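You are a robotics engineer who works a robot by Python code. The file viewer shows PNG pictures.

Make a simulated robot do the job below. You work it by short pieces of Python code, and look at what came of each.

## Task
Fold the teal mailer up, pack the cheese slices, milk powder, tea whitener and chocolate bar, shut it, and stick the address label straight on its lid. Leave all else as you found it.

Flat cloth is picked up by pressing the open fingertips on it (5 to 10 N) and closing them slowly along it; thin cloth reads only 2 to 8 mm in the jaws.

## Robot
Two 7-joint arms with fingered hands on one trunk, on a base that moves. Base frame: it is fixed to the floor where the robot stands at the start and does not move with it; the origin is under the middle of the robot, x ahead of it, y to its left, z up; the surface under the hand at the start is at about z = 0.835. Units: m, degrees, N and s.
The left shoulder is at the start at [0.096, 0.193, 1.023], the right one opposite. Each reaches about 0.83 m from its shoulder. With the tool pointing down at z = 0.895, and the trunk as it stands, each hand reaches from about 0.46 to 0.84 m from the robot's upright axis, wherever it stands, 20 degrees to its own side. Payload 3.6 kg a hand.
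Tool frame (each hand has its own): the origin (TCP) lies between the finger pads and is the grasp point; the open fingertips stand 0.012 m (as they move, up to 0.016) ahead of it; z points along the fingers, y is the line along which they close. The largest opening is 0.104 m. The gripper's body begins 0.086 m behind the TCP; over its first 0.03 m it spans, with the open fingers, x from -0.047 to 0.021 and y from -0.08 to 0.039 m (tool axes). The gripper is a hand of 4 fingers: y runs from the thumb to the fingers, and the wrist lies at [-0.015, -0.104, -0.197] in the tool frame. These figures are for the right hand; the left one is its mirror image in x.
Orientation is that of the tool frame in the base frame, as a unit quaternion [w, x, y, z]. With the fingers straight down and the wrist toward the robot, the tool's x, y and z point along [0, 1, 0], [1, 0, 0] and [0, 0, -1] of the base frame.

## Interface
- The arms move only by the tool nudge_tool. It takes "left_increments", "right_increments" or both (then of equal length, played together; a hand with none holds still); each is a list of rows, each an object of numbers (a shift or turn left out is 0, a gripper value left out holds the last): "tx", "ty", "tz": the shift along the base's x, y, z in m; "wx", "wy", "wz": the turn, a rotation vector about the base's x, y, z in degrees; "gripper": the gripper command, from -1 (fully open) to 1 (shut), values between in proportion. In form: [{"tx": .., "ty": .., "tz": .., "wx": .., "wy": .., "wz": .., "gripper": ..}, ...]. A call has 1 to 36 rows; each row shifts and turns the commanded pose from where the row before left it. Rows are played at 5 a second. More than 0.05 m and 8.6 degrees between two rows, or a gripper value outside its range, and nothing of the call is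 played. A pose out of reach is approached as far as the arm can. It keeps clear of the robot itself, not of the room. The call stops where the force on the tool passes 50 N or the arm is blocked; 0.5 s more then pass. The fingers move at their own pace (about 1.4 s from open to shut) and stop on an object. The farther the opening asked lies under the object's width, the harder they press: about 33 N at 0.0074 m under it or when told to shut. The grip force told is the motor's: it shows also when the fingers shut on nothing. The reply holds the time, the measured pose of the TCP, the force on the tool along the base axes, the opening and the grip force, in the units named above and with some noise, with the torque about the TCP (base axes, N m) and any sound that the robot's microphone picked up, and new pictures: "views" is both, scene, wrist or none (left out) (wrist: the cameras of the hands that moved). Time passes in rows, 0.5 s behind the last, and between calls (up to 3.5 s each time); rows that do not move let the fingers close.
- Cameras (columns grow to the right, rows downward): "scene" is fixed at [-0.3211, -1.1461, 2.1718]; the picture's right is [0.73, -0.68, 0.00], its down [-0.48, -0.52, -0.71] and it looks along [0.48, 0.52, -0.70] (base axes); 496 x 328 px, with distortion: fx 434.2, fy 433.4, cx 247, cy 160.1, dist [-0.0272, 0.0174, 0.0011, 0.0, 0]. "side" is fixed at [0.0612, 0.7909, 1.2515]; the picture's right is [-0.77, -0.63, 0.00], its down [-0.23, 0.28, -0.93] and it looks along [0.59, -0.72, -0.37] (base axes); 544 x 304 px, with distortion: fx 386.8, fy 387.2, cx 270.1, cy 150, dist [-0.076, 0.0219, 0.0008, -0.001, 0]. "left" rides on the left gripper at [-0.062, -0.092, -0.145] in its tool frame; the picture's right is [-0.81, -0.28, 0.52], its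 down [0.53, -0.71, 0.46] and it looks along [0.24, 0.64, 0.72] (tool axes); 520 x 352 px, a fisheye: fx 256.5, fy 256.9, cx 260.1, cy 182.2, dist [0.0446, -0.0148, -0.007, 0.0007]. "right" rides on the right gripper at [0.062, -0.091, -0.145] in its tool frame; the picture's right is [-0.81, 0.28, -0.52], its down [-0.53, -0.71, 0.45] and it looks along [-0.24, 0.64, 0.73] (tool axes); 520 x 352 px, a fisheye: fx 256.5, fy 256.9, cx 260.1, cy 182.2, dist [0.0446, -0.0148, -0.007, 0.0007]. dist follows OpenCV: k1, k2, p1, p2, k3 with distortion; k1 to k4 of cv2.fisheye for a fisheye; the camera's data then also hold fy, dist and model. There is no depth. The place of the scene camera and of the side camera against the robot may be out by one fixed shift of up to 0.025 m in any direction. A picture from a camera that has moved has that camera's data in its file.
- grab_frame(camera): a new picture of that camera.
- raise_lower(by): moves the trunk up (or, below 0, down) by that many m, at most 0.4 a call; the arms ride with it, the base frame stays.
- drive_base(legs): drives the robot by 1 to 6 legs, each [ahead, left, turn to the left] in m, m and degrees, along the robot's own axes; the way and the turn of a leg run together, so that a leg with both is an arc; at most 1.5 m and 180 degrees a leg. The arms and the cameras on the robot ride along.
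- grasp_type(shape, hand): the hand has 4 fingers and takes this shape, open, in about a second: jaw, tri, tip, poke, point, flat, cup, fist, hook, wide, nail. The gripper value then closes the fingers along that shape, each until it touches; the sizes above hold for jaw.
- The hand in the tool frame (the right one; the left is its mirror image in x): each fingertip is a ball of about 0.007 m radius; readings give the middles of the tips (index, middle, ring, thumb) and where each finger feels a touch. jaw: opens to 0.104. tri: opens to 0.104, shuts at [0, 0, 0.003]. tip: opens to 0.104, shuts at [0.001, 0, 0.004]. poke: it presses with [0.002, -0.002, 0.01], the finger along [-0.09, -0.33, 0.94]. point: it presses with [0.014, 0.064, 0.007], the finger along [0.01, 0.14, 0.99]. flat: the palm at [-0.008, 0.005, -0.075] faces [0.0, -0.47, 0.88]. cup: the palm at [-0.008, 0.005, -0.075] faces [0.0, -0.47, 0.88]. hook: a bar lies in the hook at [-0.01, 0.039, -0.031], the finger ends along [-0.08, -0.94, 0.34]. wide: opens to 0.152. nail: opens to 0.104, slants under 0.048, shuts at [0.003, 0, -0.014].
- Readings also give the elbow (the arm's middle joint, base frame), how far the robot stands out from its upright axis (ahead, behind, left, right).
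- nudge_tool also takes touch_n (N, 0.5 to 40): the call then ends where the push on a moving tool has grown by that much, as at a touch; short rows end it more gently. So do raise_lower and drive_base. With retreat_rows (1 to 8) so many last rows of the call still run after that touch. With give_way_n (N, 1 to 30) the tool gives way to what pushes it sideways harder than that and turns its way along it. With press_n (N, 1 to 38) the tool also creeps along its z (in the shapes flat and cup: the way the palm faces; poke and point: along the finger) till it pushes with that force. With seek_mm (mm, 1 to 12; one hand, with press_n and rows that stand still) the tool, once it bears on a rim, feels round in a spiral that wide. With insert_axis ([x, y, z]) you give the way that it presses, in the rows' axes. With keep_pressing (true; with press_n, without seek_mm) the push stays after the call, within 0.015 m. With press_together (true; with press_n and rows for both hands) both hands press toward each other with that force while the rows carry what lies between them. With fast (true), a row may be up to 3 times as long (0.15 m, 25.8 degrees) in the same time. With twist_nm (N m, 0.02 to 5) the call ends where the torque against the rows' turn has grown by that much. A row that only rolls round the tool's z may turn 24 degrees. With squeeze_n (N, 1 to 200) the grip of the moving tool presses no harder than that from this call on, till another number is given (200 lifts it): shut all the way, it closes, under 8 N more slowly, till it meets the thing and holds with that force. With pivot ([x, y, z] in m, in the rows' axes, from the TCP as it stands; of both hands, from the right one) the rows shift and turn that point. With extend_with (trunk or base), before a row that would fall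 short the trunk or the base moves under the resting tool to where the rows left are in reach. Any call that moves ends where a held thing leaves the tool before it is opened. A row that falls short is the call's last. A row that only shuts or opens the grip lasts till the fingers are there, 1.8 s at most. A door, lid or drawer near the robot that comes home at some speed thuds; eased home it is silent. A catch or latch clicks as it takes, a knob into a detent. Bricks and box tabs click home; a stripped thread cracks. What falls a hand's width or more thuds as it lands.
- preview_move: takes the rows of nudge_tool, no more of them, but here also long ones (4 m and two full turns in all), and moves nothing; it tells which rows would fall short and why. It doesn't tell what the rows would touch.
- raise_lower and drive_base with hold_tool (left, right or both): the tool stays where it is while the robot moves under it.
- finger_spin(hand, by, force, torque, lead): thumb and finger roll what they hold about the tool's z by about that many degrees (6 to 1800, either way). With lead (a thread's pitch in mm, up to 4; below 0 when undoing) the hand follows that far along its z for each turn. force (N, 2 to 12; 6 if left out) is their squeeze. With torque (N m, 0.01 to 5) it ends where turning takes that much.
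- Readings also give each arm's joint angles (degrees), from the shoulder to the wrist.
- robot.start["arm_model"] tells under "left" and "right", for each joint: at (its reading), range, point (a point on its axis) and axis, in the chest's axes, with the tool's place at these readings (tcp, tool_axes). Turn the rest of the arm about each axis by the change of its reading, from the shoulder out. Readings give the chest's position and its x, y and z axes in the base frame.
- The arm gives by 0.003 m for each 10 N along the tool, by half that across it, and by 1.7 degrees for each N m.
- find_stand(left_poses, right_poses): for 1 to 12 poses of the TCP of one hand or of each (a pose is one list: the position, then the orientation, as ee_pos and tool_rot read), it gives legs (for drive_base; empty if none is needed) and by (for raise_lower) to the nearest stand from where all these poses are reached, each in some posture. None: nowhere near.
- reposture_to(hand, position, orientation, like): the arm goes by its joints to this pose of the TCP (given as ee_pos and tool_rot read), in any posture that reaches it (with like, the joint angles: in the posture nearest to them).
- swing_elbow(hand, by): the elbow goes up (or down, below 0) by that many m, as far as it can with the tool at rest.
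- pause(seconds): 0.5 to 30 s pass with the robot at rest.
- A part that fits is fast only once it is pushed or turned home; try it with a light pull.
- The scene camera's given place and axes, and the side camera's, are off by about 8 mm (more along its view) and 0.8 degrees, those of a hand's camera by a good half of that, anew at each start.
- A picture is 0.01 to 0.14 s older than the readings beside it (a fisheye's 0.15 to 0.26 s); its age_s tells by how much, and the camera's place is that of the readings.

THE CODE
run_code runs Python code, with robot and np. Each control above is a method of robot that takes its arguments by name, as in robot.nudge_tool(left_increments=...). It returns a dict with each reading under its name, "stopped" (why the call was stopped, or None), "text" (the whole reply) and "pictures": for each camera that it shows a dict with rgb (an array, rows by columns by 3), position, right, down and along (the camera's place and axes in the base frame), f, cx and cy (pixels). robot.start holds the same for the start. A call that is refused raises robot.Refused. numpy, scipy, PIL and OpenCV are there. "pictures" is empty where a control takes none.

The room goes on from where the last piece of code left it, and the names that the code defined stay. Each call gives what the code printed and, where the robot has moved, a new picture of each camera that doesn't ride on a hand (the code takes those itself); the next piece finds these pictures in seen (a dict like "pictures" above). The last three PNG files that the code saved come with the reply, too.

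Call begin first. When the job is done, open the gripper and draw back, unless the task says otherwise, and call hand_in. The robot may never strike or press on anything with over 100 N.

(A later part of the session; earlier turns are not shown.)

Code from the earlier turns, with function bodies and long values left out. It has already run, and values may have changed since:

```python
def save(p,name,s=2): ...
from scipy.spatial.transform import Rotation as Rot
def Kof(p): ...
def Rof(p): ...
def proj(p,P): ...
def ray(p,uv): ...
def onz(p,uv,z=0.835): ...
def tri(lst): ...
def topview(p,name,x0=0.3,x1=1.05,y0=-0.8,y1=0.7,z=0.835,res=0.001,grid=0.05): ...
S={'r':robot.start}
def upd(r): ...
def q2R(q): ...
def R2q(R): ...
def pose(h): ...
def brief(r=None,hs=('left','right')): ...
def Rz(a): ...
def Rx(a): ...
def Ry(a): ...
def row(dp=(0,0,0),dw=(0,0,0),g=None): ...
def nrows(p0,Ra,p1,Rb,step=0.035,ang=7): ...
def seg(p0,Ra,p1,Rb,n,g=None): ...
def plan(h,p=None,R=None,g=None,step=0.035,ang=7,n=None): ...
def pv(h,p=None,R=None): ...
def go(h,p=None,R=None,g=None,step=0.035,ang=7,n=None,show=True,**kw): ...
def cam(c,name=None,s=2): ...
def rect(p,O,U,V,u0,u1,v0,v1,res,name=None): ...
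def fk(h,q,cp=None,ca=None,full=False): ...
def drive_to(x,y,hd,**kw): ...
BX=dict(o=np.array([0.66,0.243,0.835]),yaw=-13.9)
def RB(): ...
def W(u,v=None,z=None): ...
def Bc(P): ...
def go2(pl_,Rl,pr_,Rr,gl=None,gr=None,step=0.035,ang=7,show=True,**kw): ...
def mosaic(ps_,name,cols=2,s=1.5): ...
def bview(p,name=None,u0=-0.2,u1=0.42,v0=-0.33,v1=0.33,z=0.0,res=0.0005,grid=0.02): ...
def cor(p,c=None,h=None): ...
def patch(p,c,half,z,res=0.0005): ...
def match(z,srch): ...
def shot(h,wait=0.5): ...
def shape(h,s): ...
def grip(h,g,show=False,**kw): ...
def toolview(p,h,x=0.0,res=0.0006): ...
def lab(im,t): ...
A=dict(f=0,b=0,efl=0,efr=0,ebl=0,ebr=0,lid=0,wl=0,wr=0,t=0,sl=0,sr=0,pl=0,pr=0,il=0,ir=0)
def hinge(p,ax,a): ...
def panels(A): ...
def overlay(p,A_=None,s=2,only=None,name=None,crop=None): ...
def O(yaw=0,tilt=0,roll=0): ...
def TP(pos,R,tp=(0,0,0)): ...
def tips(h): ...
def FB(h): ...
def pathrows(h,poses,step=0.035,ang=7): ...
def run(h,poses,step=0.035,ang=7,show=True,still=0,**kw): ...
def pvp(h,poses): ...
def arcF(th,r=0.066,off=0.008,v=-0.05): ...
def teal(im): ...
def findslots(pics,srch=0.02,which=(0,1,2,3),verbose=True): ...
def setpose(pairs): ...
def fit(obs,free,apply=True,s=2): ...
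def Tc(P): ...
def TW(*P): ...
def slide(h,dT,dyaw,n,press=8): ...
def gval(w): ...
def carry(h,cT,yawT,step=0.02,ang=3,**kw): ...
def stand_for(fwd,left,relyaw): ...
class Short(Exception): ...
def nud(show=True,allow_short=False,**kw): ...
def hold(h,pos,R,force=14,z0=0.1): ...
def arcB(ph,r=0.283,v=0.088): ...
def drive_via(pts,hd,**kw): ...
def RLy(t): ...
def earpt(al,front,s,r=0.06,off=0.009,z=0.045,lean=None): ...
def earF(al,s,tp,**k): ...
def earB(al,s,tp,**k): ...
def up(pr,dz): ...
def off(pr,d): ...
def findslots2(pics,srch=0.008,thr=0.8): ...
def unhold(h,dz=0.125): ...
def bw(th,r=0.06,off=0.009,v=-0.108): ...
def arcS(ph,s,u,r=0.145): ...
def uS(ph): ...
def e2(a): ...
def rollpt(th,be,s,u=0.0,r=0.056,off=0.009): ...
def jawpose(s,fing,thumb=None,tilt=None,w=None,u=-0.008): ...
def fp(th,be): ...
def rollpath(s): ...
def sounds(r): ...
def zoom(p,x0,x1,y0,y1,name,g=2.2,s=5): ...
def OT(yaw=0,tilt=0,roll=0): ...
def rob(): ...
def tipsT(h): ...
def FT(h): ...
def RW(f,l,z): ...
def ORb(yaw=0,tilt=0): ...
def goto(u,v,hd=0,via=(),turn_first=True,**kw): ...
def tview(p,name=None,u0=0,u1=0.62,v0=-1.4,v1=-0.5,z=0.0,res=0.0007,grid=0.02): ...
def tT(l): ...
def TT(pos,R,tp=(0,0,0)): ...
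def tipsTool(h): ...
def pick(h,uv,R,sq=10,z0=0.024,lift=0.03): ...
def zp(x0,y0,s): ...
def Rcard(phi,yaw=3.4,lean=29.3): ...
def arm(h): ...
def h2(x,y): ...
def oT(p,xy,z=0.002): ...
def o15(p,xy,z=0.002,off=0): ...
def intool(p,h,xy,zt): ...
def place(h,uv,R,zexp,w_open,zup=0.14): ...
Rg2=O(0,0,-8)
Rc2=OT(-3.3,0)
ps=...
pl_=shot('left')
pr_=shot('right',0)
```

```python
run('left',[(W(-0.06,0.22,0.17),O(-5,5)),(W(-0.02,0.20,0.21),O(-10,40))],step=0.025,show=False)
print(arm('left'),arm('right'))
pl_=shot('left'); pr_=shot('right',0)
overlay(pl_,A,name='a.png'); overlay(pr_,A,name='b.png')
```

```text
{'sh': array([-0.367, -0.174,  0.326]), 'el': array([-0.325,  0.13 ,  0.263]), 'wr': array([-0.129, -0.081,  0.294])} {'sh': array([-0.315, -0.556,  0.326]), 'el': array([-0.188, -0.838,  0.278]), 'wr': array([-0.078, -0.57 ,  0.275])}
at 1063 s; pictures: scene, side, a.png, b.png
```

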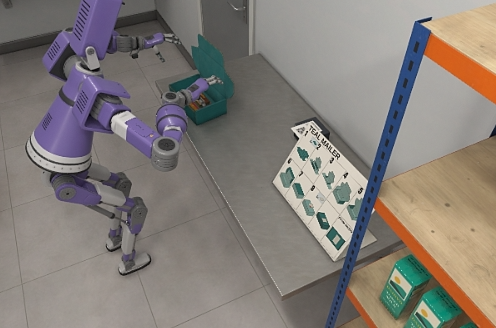

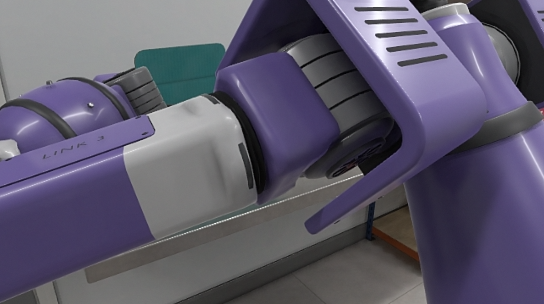

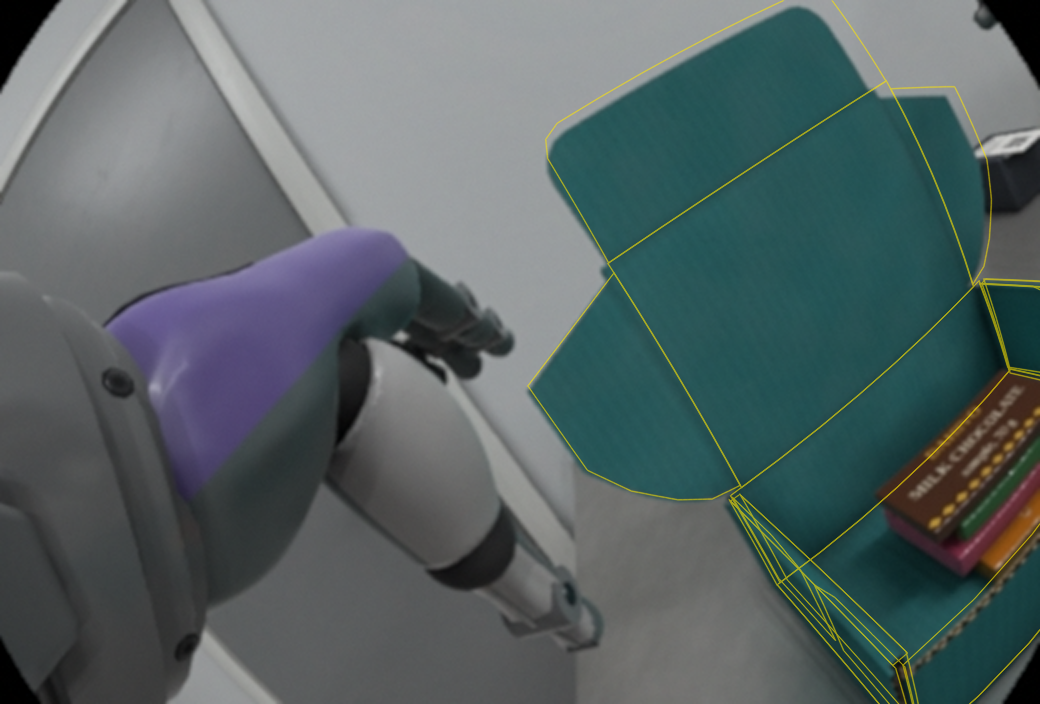

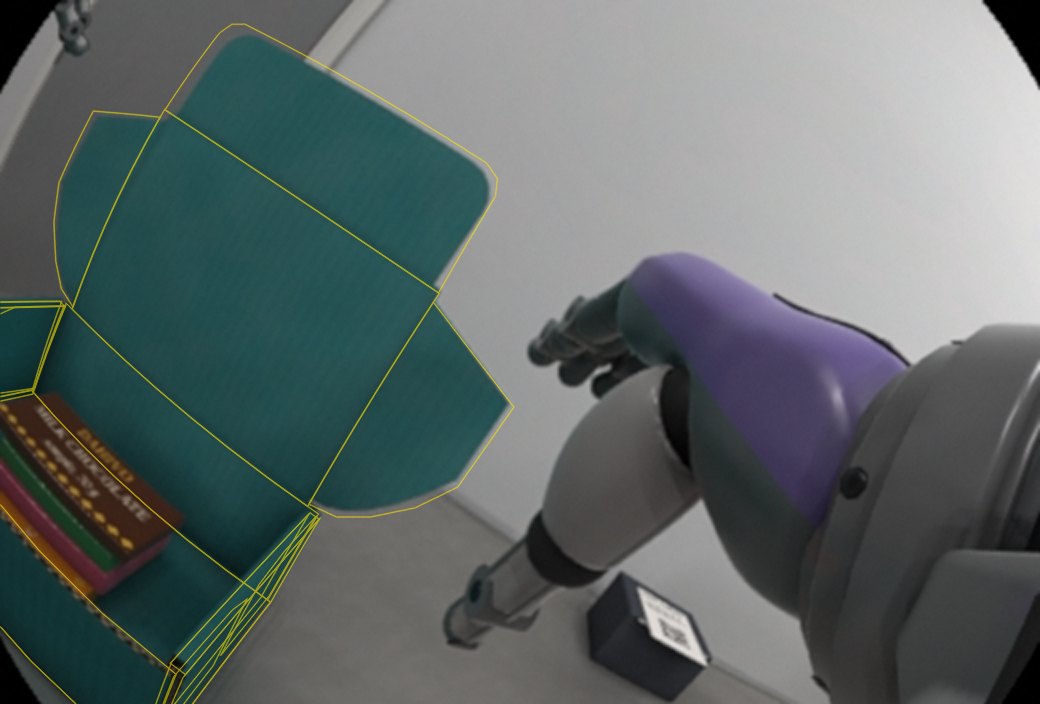

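```python
for k,(x,y) in {'wl tip':((530,386),(97,116)),'wr tip':((946,96),(508,405)),'notch l':((606,264),(168,112)),'notch r':((878,96),(436,290)),'back l':((727,503),(63,303)),'back r':((981,282),(316,511))}.items():
    X,e=tri([(pl_,h2(*x)),(pr_,h2(*y))]); print(k,Bc(X),e)
obs=[(pl_,'wl',5,None,(530,386)),(pr_,'wl',5,None,(97,116)),(pl_,'wr',5,None,(946,96)),(pr_,'wr',5,None,(508,405)),
     (pl_,'t',3,4,(680,60)),(pr_,'t',3,4,(370,96)),(pl_,'t',0,None,(606,264)),(pr_,'t',0,None,(168,112)),(pl_,'t',7,None,(878,96)),(pr_,'t',7,None,(436,290))]
fit(obs,['v','lid','t','wl','wr','yaw'],apply=False)
fit(obs,['v','lid','t','u','yaw'],apply=False)
```

```text
wl tip [0.0853 0.1885 0.2084] [array([-0., -0.]), array([-0., -0.])]
wr tip [ 0.0901 -0.1871  0.2072] [array([-0.3, -0.5]), array([-0.4,  0.6])]
notch l [0.0824 0.1175 0.2403] [array([-0., -0.]), array([-0., -0.])]
notch r [ 0.0885 -0.1136  0.2373] [array([-1.3, -2.2]), array([-1.7,  2.3])]
back l [0.0861 0.13   0.0777] [array([-0.3, -0.5]), array([-0.3,  0.3])]
back r [ 0.0823 -0.1243  0.0817] [array([-0.5, -0.7]), array([-0.6,  0.8])]
{'v': np.float64(-1.4), 'lid': np.float64(2.8), 't': np.float64(-3.3), 'wl': np.float64(-4.9), 'wr': np.float64(2.4), 'yaw': np.float64(1.8)} res [-2.5 -1.   0.4 -1.7 -0.7 -3.   1.7 -1.5  0.9 -1.  -0.9 -0.1 -0.3 -0.7 -2.3 -4.8  1.5  0.8]
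{'v': np.float64(0.6), 'lid': np.float64(13.0), 't': np.float64(-4.6), 'u': np.float64(27.4), 'yaw': np.float64(0.7)} res [-1.7  0.2  0.5 -0.3 -1.7 -1.2  0.7 -0.7  0.9 -0.9  0.1  1.8 -0.7  1.1  0.1 -3.9  0.   2.5]
at 1063 s; pictures: none, as the robot has not moved
```

```python
A.update(lid=2.0,f=85)
CR=np.array([0.0865,0.008,0.240]); rT=0.052
def tuckpose(t,dr=0):
    R=O(0,15+t*(68/98)); pos=CR+(rT+dr)*np.array([-np.sin(np.radians(t)),0,np.cos(np.radians(t))])
    return (TP(pos,R,(0,0,0.003)),R)
R15=O(0,15)
pre=[(W(-0.03,-0.10,0.30),O(5,30),gval(0.05)),(W(0.03,0.0,0.37),R15),(W(0.08,0.008,0.35),R15)]
ok=pvp('right',pre+[tuckpose(t) for t in(0,25,50,75,98)])
if ok:
    run('right',pre,step=0.025,show=False); print(arm('right'))
    run('right',[tuckpose(0)],step=0.006,touch_n=2)
    pl_=shot('left'); pr_=shot('right',0); overlay(pl_,A,name='a.png'); save(pr_,'b.png')
```

```text
right right hand would fall short: row 1 (row 1: joint 4 at its end (1 is at the shoulder); short by 0.129 m and 15.0 degrees; another posture of the arm reaches the last pose; with extend_with the robot looks for a place from which the rows are in reach)
at 1065 s; pictures: scene, side
```

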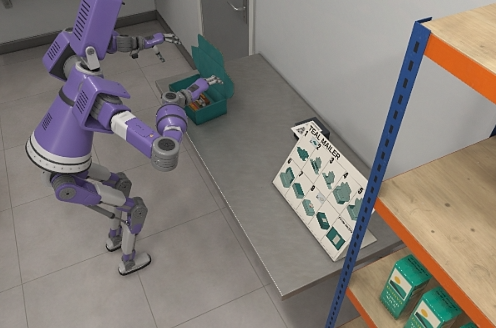

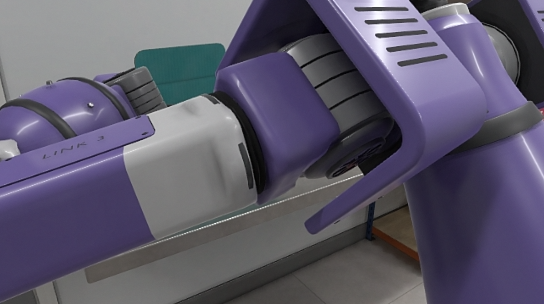

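```python
print(S['right_joint angles'])
pre=[(W(0.01,-0.13,0.24),O(5,45),gval(0.05)),(W(0.025,-0.05,0.33),O(0,40)),(W(0.05,0.0,0.365),O(0,28)),(W(0.08,0.008,0.35),R15)]
ok=pvp('right',pre+[tuckpose(t) for t in(0,25,50,75,98)])
```

```text
[82.8, 76.4, -64.9, 143.9, -2.5, -56.4, 83.5]
right every row is in reach
at 1067 s; pictures: scene, side
```

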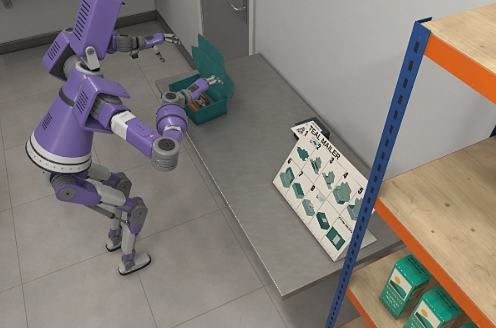

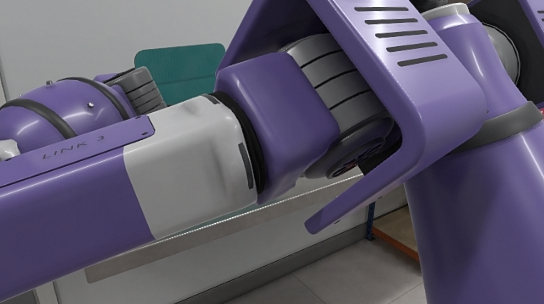

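```python
run('right',pre,step=0.025,show=False); print(arm('right'))
run('right',[tuckpose(0)],step=0.006,touch_n=2)
pl_=shot('left'); pr_=shot('right',0); overlay(pl_,A,name='a.png'); save(pr_,'b.png')
```

```text
{'sh': array([-0.313, -0.556,  0.322]), 'el': array([-0.002, -0.555,  0.361]), 'wr': array([ 0.056, -0.317,  0.516])}
t 1075.3 stopped: None
  right [0.7326 0.2381 1.1282] F [-0.4, 0.3, -0.6] T [-0.02, 0.02, -0.01] w 0.0499 gf 0.0 J [116.4, 14.6, -61.2, 91.1, 37.5, -96.3, 59.2]
   | right joints allow a turn about the tool's z of: [90.0, -110.0]
  tips [[0.1161, 0.0125, 0.2975], [0.1163, -0.0046, 0.2989], [0.1162, -0.0203, 0.3016], [0.0523, 0.0077, 0.2825]] FB [-0.4  0.2 -0.6]
at 1077 s; pictures: scene, side, a.png, b.png
```

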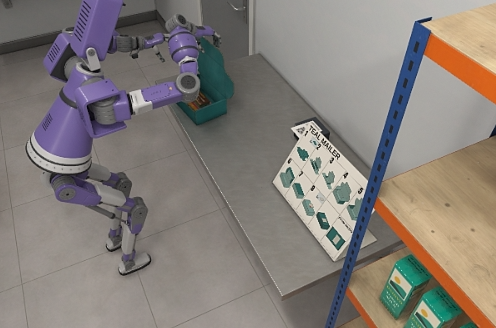

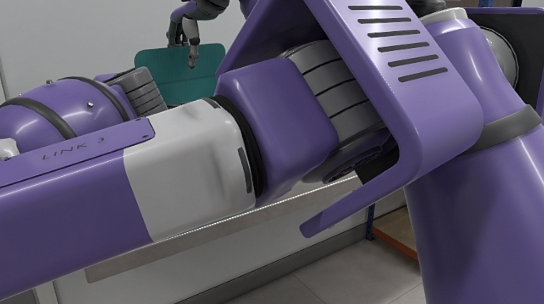

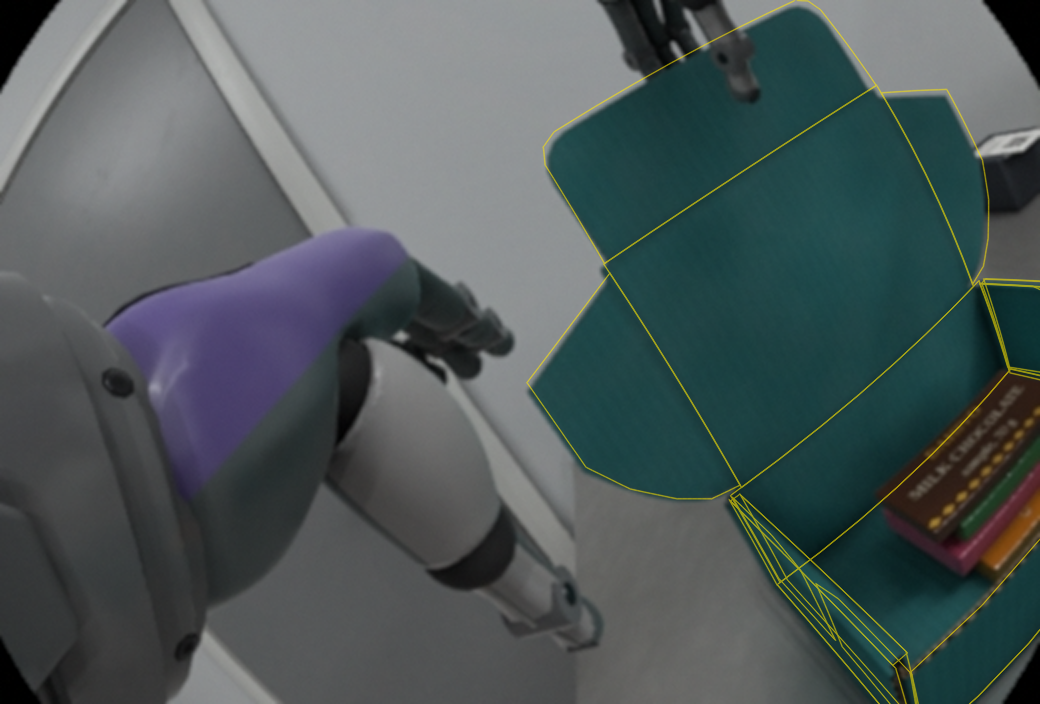

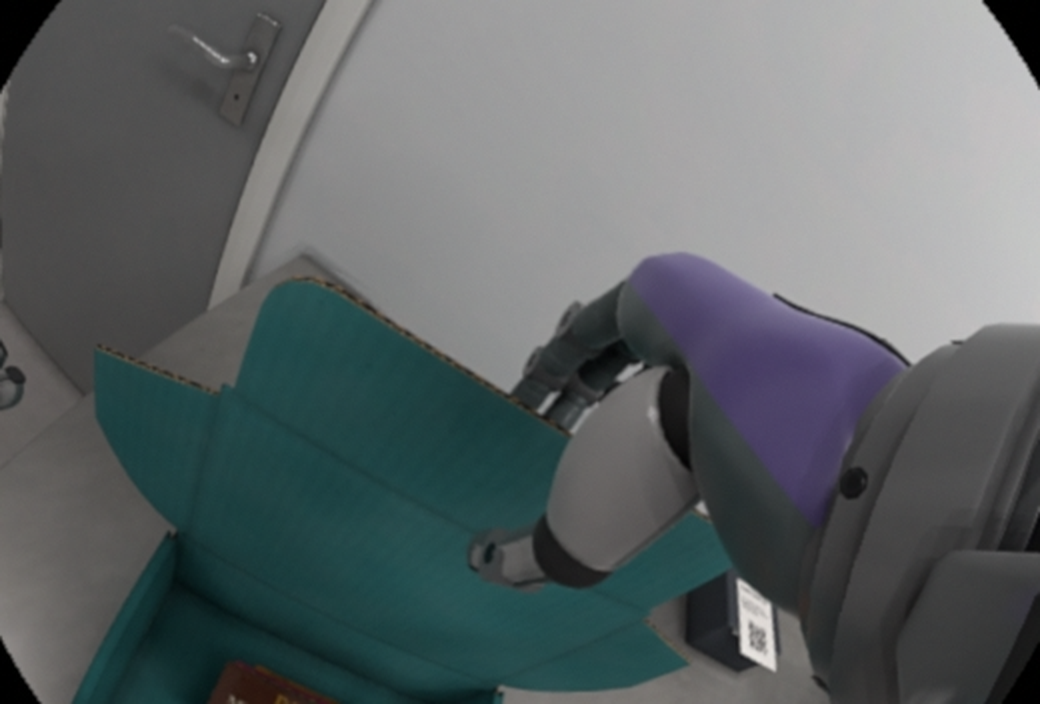

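```python
grip('right',gval(0.015),squeeze_n=25); grip('right',1,show=True)
for t in (15,30,45):
    run('right',[tuckpose(x) for x in np.arange(t-12,t+0.1,3)],show=False,still=2); print(t,FB('right').round(1),S['right_wrist_torque'],S['right_grip_width'])
pl_=shot('left',0); pr_=shot('right',0); overlay(pl_,dict(A,t=45),name='a.png'); overlay(pr_,dict(A,t=45),name='b.png')
```

```text
t 1081.5 stopped: None
  right [0.7325 0.2383 1.128 ] F [0.4, -0.7, 0.6] T [-0.07, 0.06, 0.14] w 0.0 gf 25.0 J [116.5, 14.6, -61.3, 91.1, 37.7, -96.3, 59.0]
   | right_touch: [[0.0074, 0.0017, 0.0027], [-0.0111, 0.001, 0.0021], [-0.0283, -0.0001, 0.0005], [0.0002, -0.0023, 0.0035]]
   | right joints allow a turn about the tool's z of: [90.0, -110.0]
15 [-0.8 -1.2  0.2] [-0.03, 0.16, 0.15] 0.0
30 [-1.   0.   4.8] [-0.04, 0.15, 0.15] 0.0
45 [-2.6  0.5 13.1] [-0.05, 0.1, 0.13] 0.0
at 1088 s; pictures: scene, side, a.png, b.png
```

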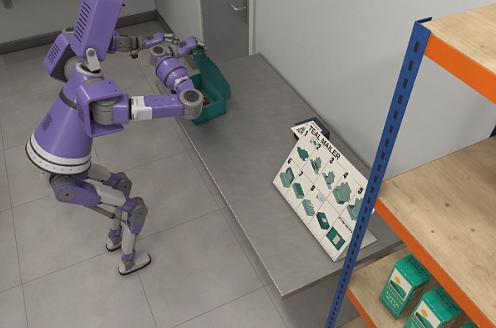

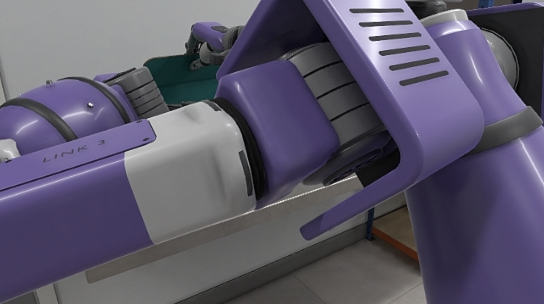

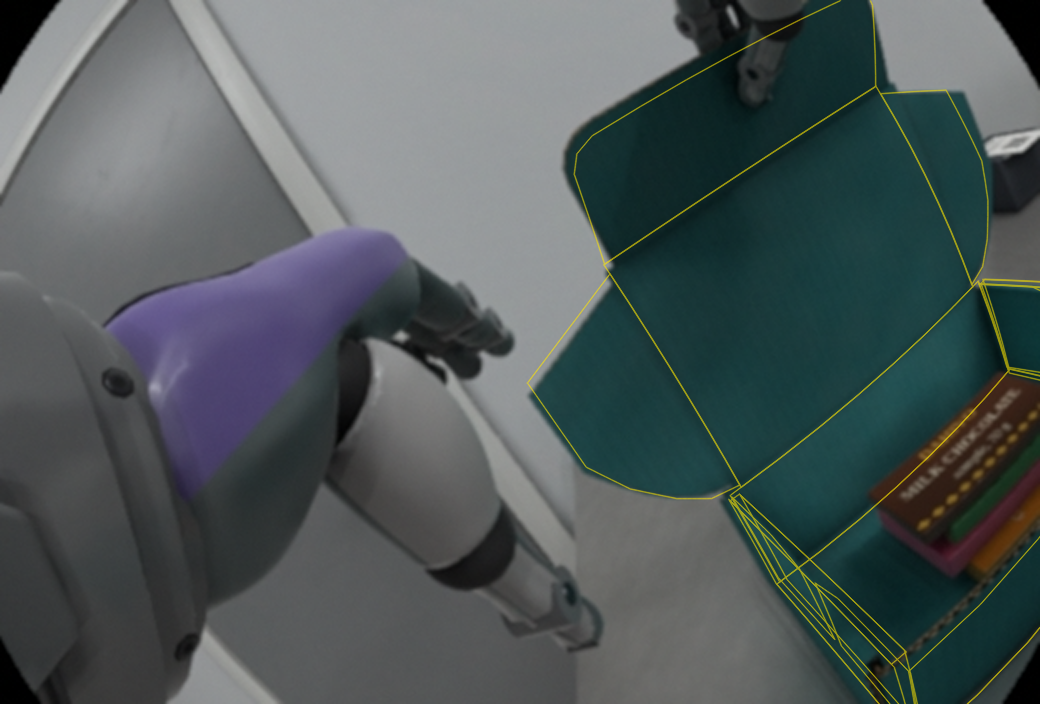

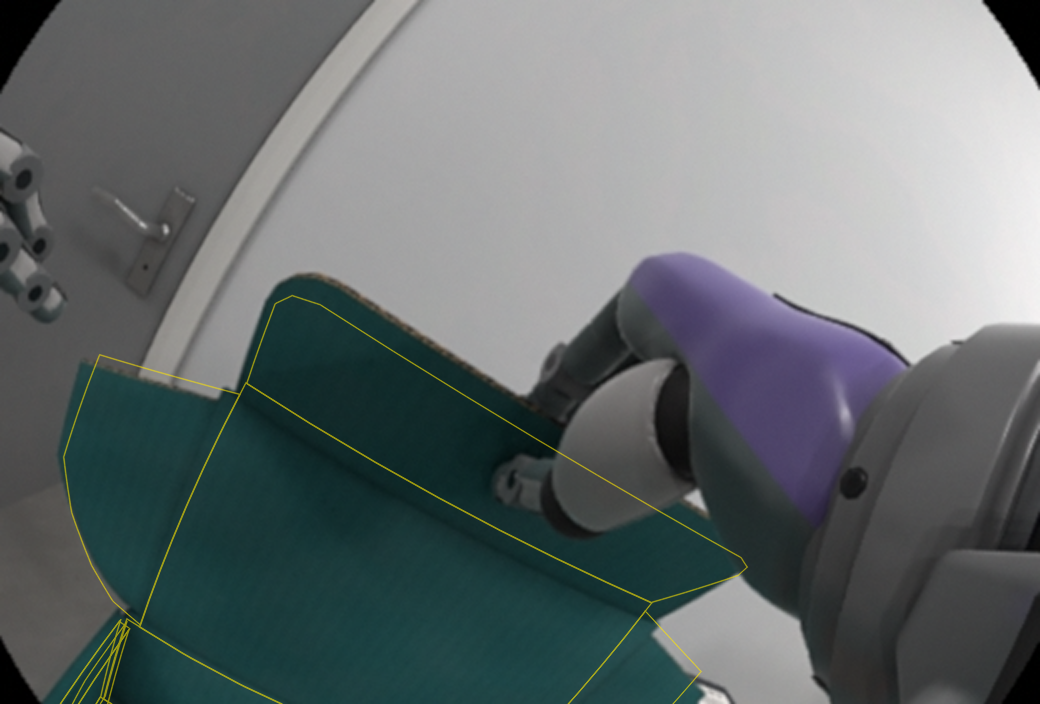

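```python
for t in (54,63,75):
    t0={54:48,63:57,75:66}[t]
    run('right',[tuckpose(x) for x in np.arange(t0,t+0.1,3)],show=False,still=2); print(t,FB('right').round(1),S['right_wrist_torque'],S['right_grip_width'])
print(arm('right'))
pl_=shot('left',0); pr_=shot('right',0); overlay(pl_,dict(A,t=75),name='a.png'); overlay(pr_,dict(A,t=75),name='b.png')
```

```text
54 [-1.9  1.6 11.2] [-0.03, -0.08, 0.09] 0.0
63 [-1.7  2.7 10.5] [0.0, -0.14, 0.04] 0.0
75 [-1.6 -0.6  8.5] [0.01, -0.1, -0.01] 0.0
{'sh': array([-0.315, -0.556,  0.323]), 'el': array([-0.02 , -0.619,  0.238]), 'wr': array([-0.063, -0.332,  0.235])}
at 1094 s; pictures: scene, side, a.png, b.png
```

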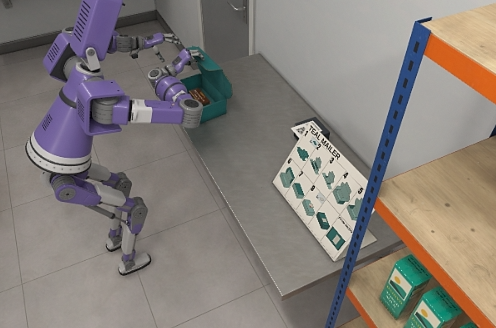

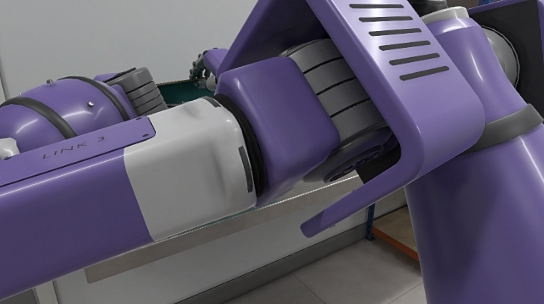

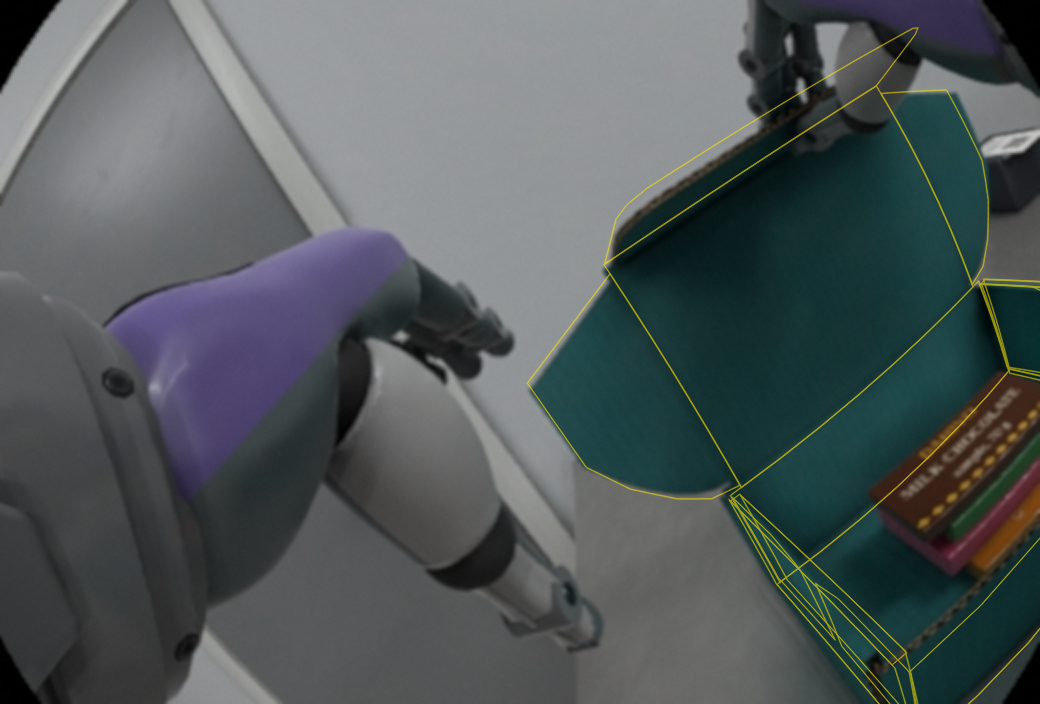

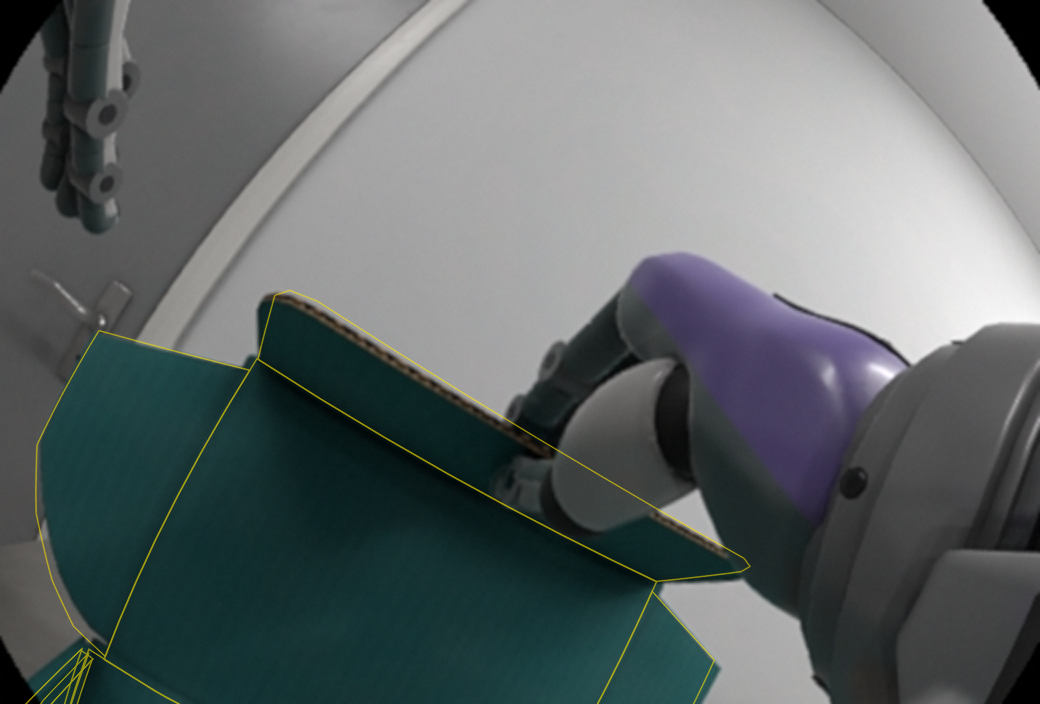

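```python
run('right',[tuckpose(x) for x in np.arange(77,98.1,3)],show=False,still=2); print(FB('right').round(1),S['right_wrist_torque'],arm('right'))
pl_=shot('left',0); overlay(pl_,dict(A,t=98),name='a.png')
run('right',[tuckpose(x) for x in np.arange(95,73,-3)],show=False,still=2); print(FB('right').round(1),S['right_wrist_torque'])
grip('right',gval(0.05))
p,R=pose('right'); z=R.apply([0,0,1])
run('right',[(p-0.05*z,R)],step=0.015,show=False)
ps=[(W(-0.04,-0.10,0.26),O(5,60)),(W(-0.03,-0.20,0.21),O(20,45))]
if pvp('right',ps): run('right',ps,step=0.025,show=False)
pl_=shot('left'); pr_=shot('right',0); overlay(pl_,dict(A,t=70),name='b.png'); overlay(pr_,dict(A,t=70),name='c.png')
```

```text
[-1.8 -1.4 10.8] [-0.11, -0.29, -0.04] {'sh': array([-0.315, -0.556,  0.323]), 'el': array([-0.027, -0.614,  0.213]), 'wr': array([-0.049, -0.331,  0.153])}
[-0.1  0.2  4.4] [-0.04, -0.11, 0.01]
right right hand would fall short: row 1, 2 (row 1: joint 4 at its end (1 is at the shoulder); short by 0.03 m and 2.0 degrees; another posture of the arm reaches the last pose; with extend_with the robot looks for a place from which the rows are in reach)
at 1106 s; pictures: scene, side, a.png, b.png, c.png
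```

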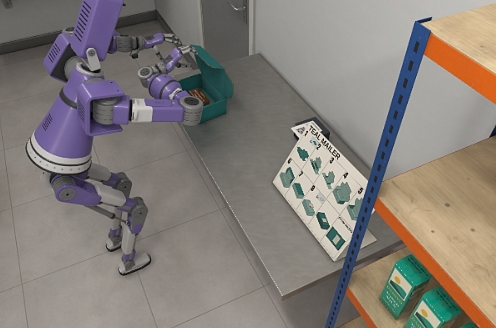

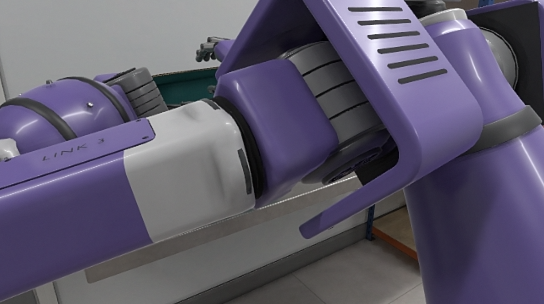

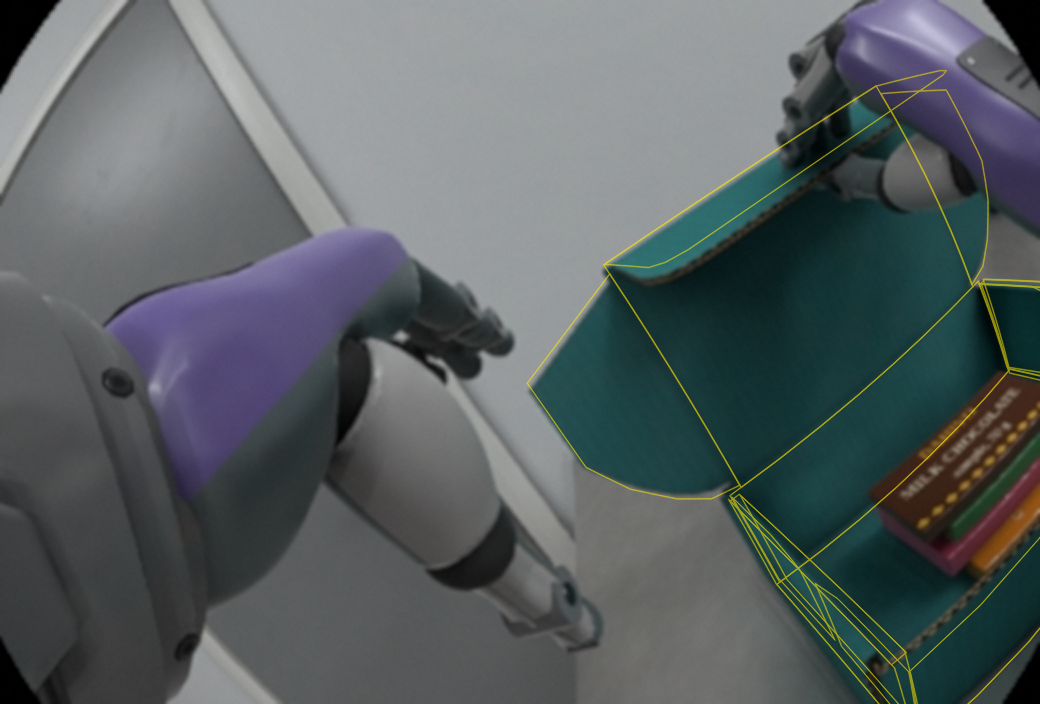

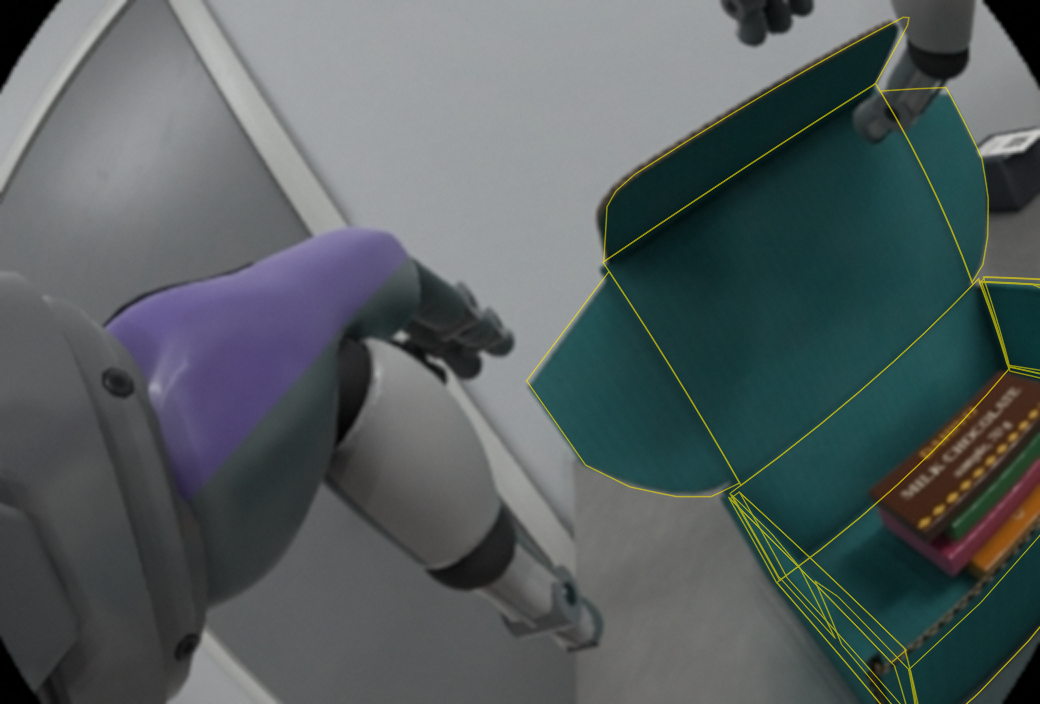

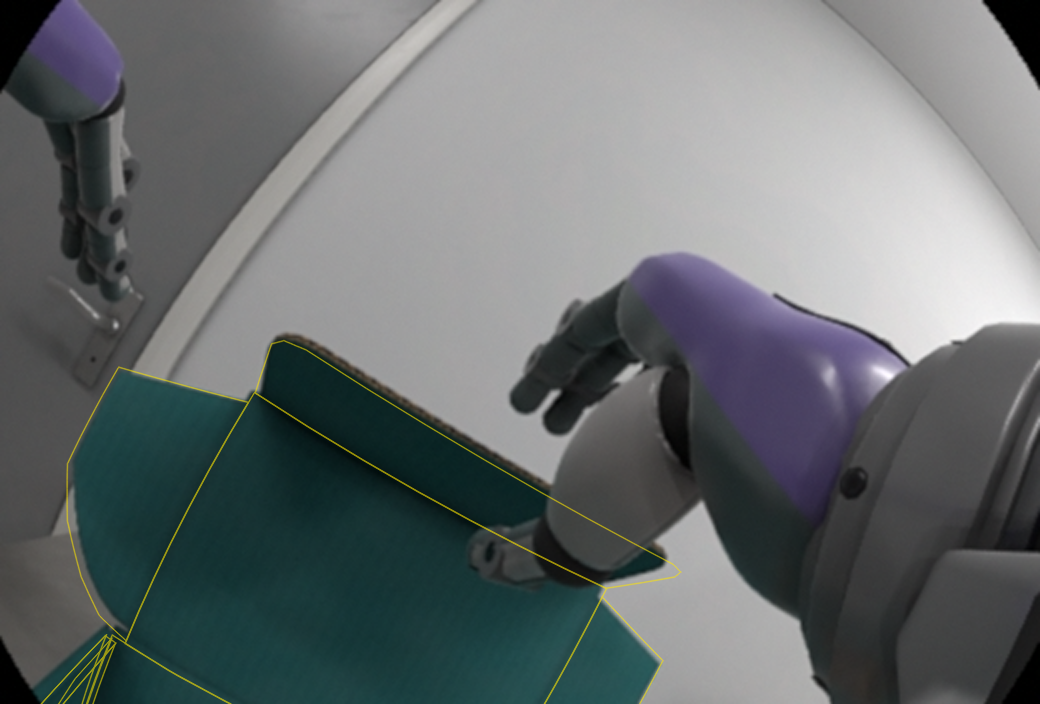

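```python
A.update(t=67)
def Rw(s,psi):
    a=np.radians(psi); z=np.array([np.sin(a),-s*np.cos(a),0]); y=np.array([np.cos(a),s*np.sin(a),0])
    return RB()*Rot.from_matrix(np.c_[np.cross(y,z),y,z])
from scipy.spatial.transform import Slerp
def sl(Ra,Rb,f): return Ra*Rot.from_rotvec((Ra.inv()*Rb).as_rotvec()*f)
p,R=pose('right'); print(Bc(p))
Rt=Rw(-1,20)
psr=[(W(-0.02,-0.08,0.26),sl(R,Rt,0.35)),(W(-0.02,-0.18,0.22),sl(R,Rt,0.8)),(W(0.02,-0.24,0.19),Rt)]
p,R=pose('left'); Rt=Rw(1,20)
psl=[(W(-0.01,0.22,0.20),sl(R,Rt,0.5),gval(0.05)),(W(0.02,0.24,0.19),Rt)]
if pvp('right',psr) and pvp('left',psl):
    run('right',psr,step=0.025); run('left',psl,step=0.025)
    print(arm('left'),arm('right'))
pl_=shot('left'); pr_=shot('right',0); overlay(pl_,A,name='a.png'); overlay(pr_,A,name='b.png')
```

```text
[-0.0085  0.0065  0.2708]
right every row is in reach
left every row is in reach
t 1112.1 stopped: None
  right [0.63   0.0064 1.0238] F [0.5, 0.1, 0.5] T [-0.02, 0.02, 0.01] w 0.0493 gf 0.0 J [38.1, 66.8, -19.1, 106.9, -14.3, 10.2, 169.6]
   | right joints allow a turn about the tool's z of: [10.0, -130.0]
  tips [[0.0499, -0.2456, 0.1955], [0.0517, -0.2459, 0.1778], [0.0493, -0.2495, 0.1627], [-0.0101, -0.2248, 0.1893]] FB [0.5 0.2 0.5]
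t 1115.5 stopped: None
  left [0.7056 0.4795 1.0244] F [-0.1, -0.5, 0.3] T [0.01, -0.03, 0.01] w 0.0494 gf 0.0 J [42.2, 70.8, -26.3, 106.2, 13.2, 11.3, 145.0]
   | left joints allow a turn about the tool's z of: [130.0, -10.0]
  tips [[0.0512, 0.2484, 0.1959], [0.0512, 0.2483, 0.1784], [0.0502, 0.2507, 0.1629], [-0.011, 0.2274, 0.1903]] FB [-0.  -0.5  0.3]
{'sh': array([-0.364, -0.174,  0.322]), 'el': array([-0.353,  0.121,  0.216]), 'wr': array([-0.071,  0.068,  0.174])} {'sh': array([-0.312, -0.555,  0.322]), 'el': array([-0.227, -0.829,  0.196]), 'wr': array([ 0.033, -0.704,  0.175])}
at 1116 s; pictures: scene, side, a.png, b.png
```

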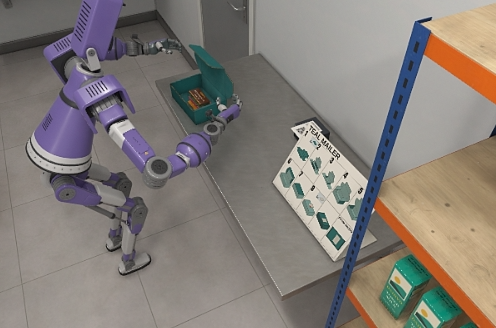

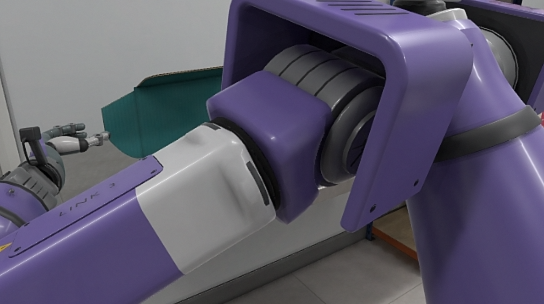

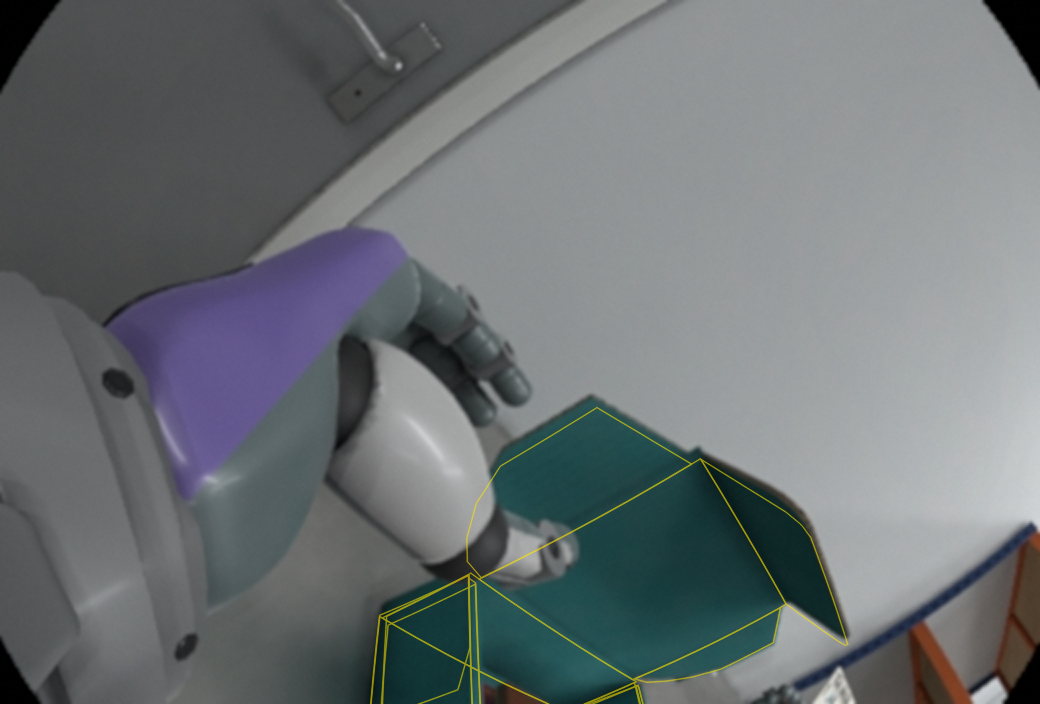

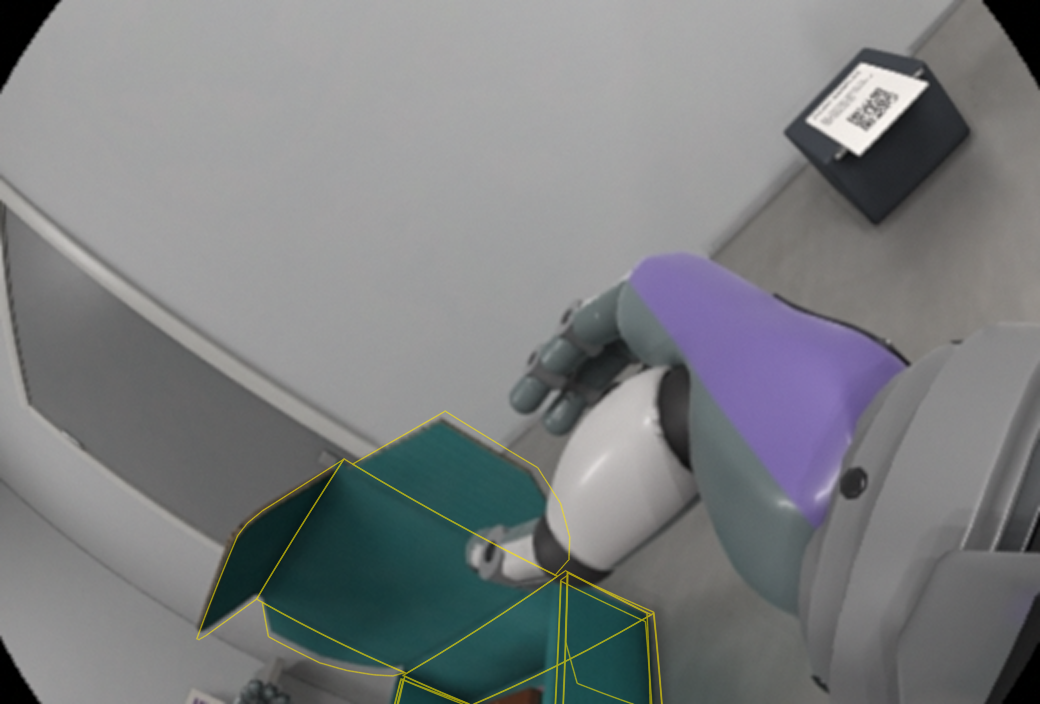

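```python
for k,(x,y) in {'wl tip':((592,396),(270,631)),'wr tip':((776,645),(441,419)),'notch l':((698,449),(258,596)),'notch r':((786,606),(344,459))}.items():
    X,e=tri([(pl_,h2(*x)),(pr_,h2(*y))]); print(k,Bc(X),e)
bview(pl_,'a.png',-0.12,0.14,-0.16,0.2,z=0.002,res=0.0004); bview(pr_,'b.png',-0.12,0.14,-0.2,0.16,z=0.002,res=0.0004)
print(S['right_joint angles'],S['left_joint angles'])
```

```text
wl tip [0.0948 0.191  0.211 ] [array([-0.1,  0.1]), array([-0., -0.])]
wr tip [ 0.0821 -0.1874  0.2118] [array([-0.4,  0.3]), array([-0.7, -0.6])]
notch l [0.0927 0.1201 0.2414] [array([-0.8,  0.5]), array([-0.5, -0.3])]
notch r [ 0.0865 -0.119   0.2404] [array([ 0.1, -0. ]), array([0.1, 0.1])]
[38.1, 66.8, -19.3, 107.0, -14.4, 9.9, 169.6] [42.2, 70.7, -26.3, 106.3, 13.1, 11.1, 145.0]
at 1116 s; pictures: a.png, b.png
```

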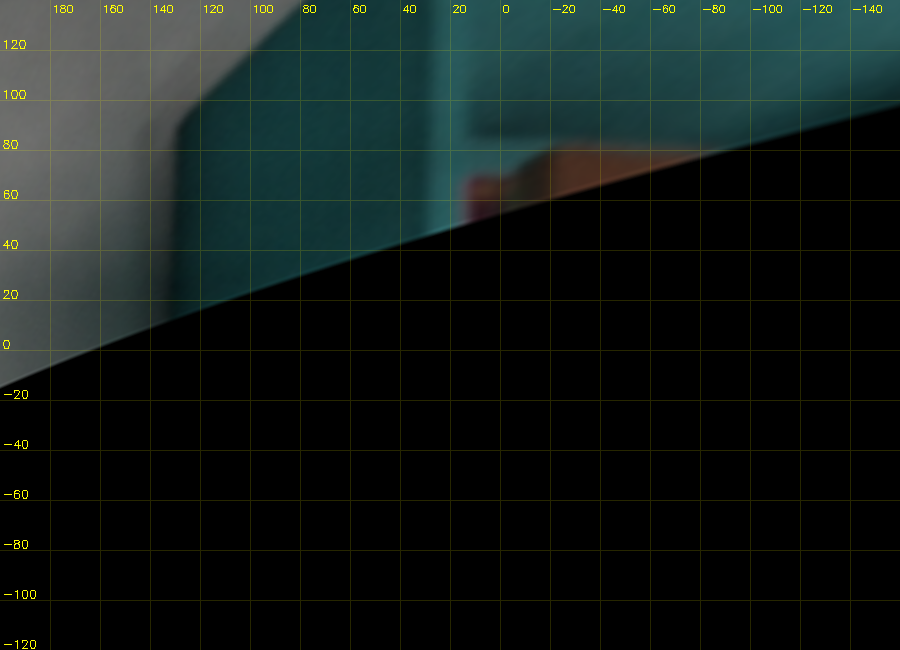

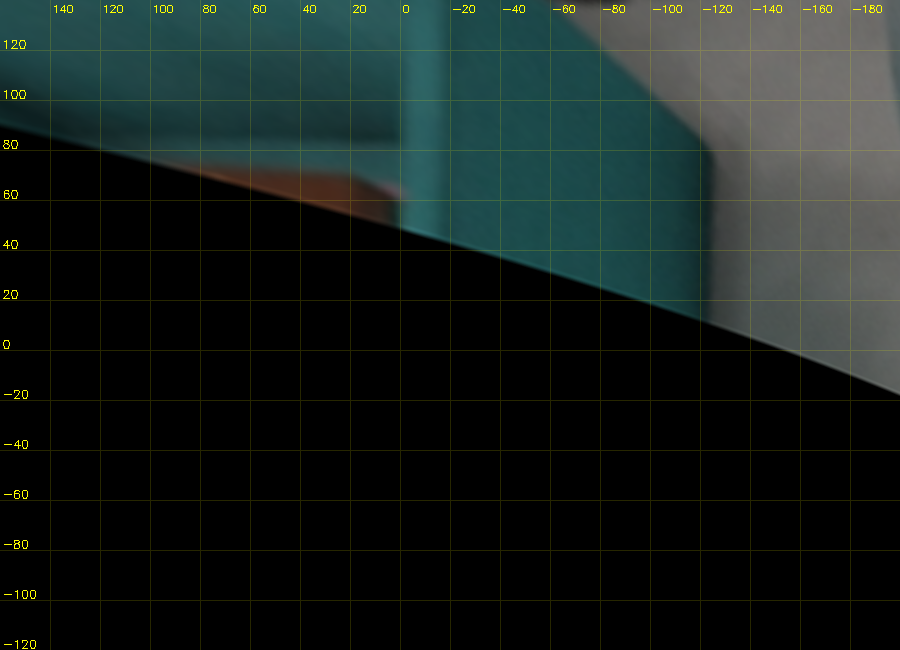

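```python
BX['o']=W(0.003,0.0045,0); BX['yaw']-=1.9
rW=0.052; UL=0.0858
def wingpose(s,th,psi=None,dr=0,z=0.19):
    psi=18+th*(52/88) if psi is None else psi
    R=Rw(s,psi); a=np.radians(th); pos=np.array([UL-(rW+dr)*np.sin(a),s*(0.1175+(rW+dr)*np.cos(a)),z])
    return (TP(pos,R,(0,0,0.003)),R)
for h,s in(('left',1),('right',-1)):
    pvp(h,[wingpose(s,0,dr=0.06)]+[wingpose(s,t) for t in(0,20,40,60,75,88)])
    p,R=wingpose(s,88); print('wrist',Bc(p+R.apply([s*0.015,-0.104,-0.197])))
overlay(pl_,A,name='a.png'); overlay(pr_,A,name='b.png')
```

```text
left every row is in reach
wrist [-0.1897  0.09    0.175 ]
right every row is in reach
wrist [-0.1897 -0.09    0.175 ]
at 1116 s; pictures: scene, side, a.png, b.png
```

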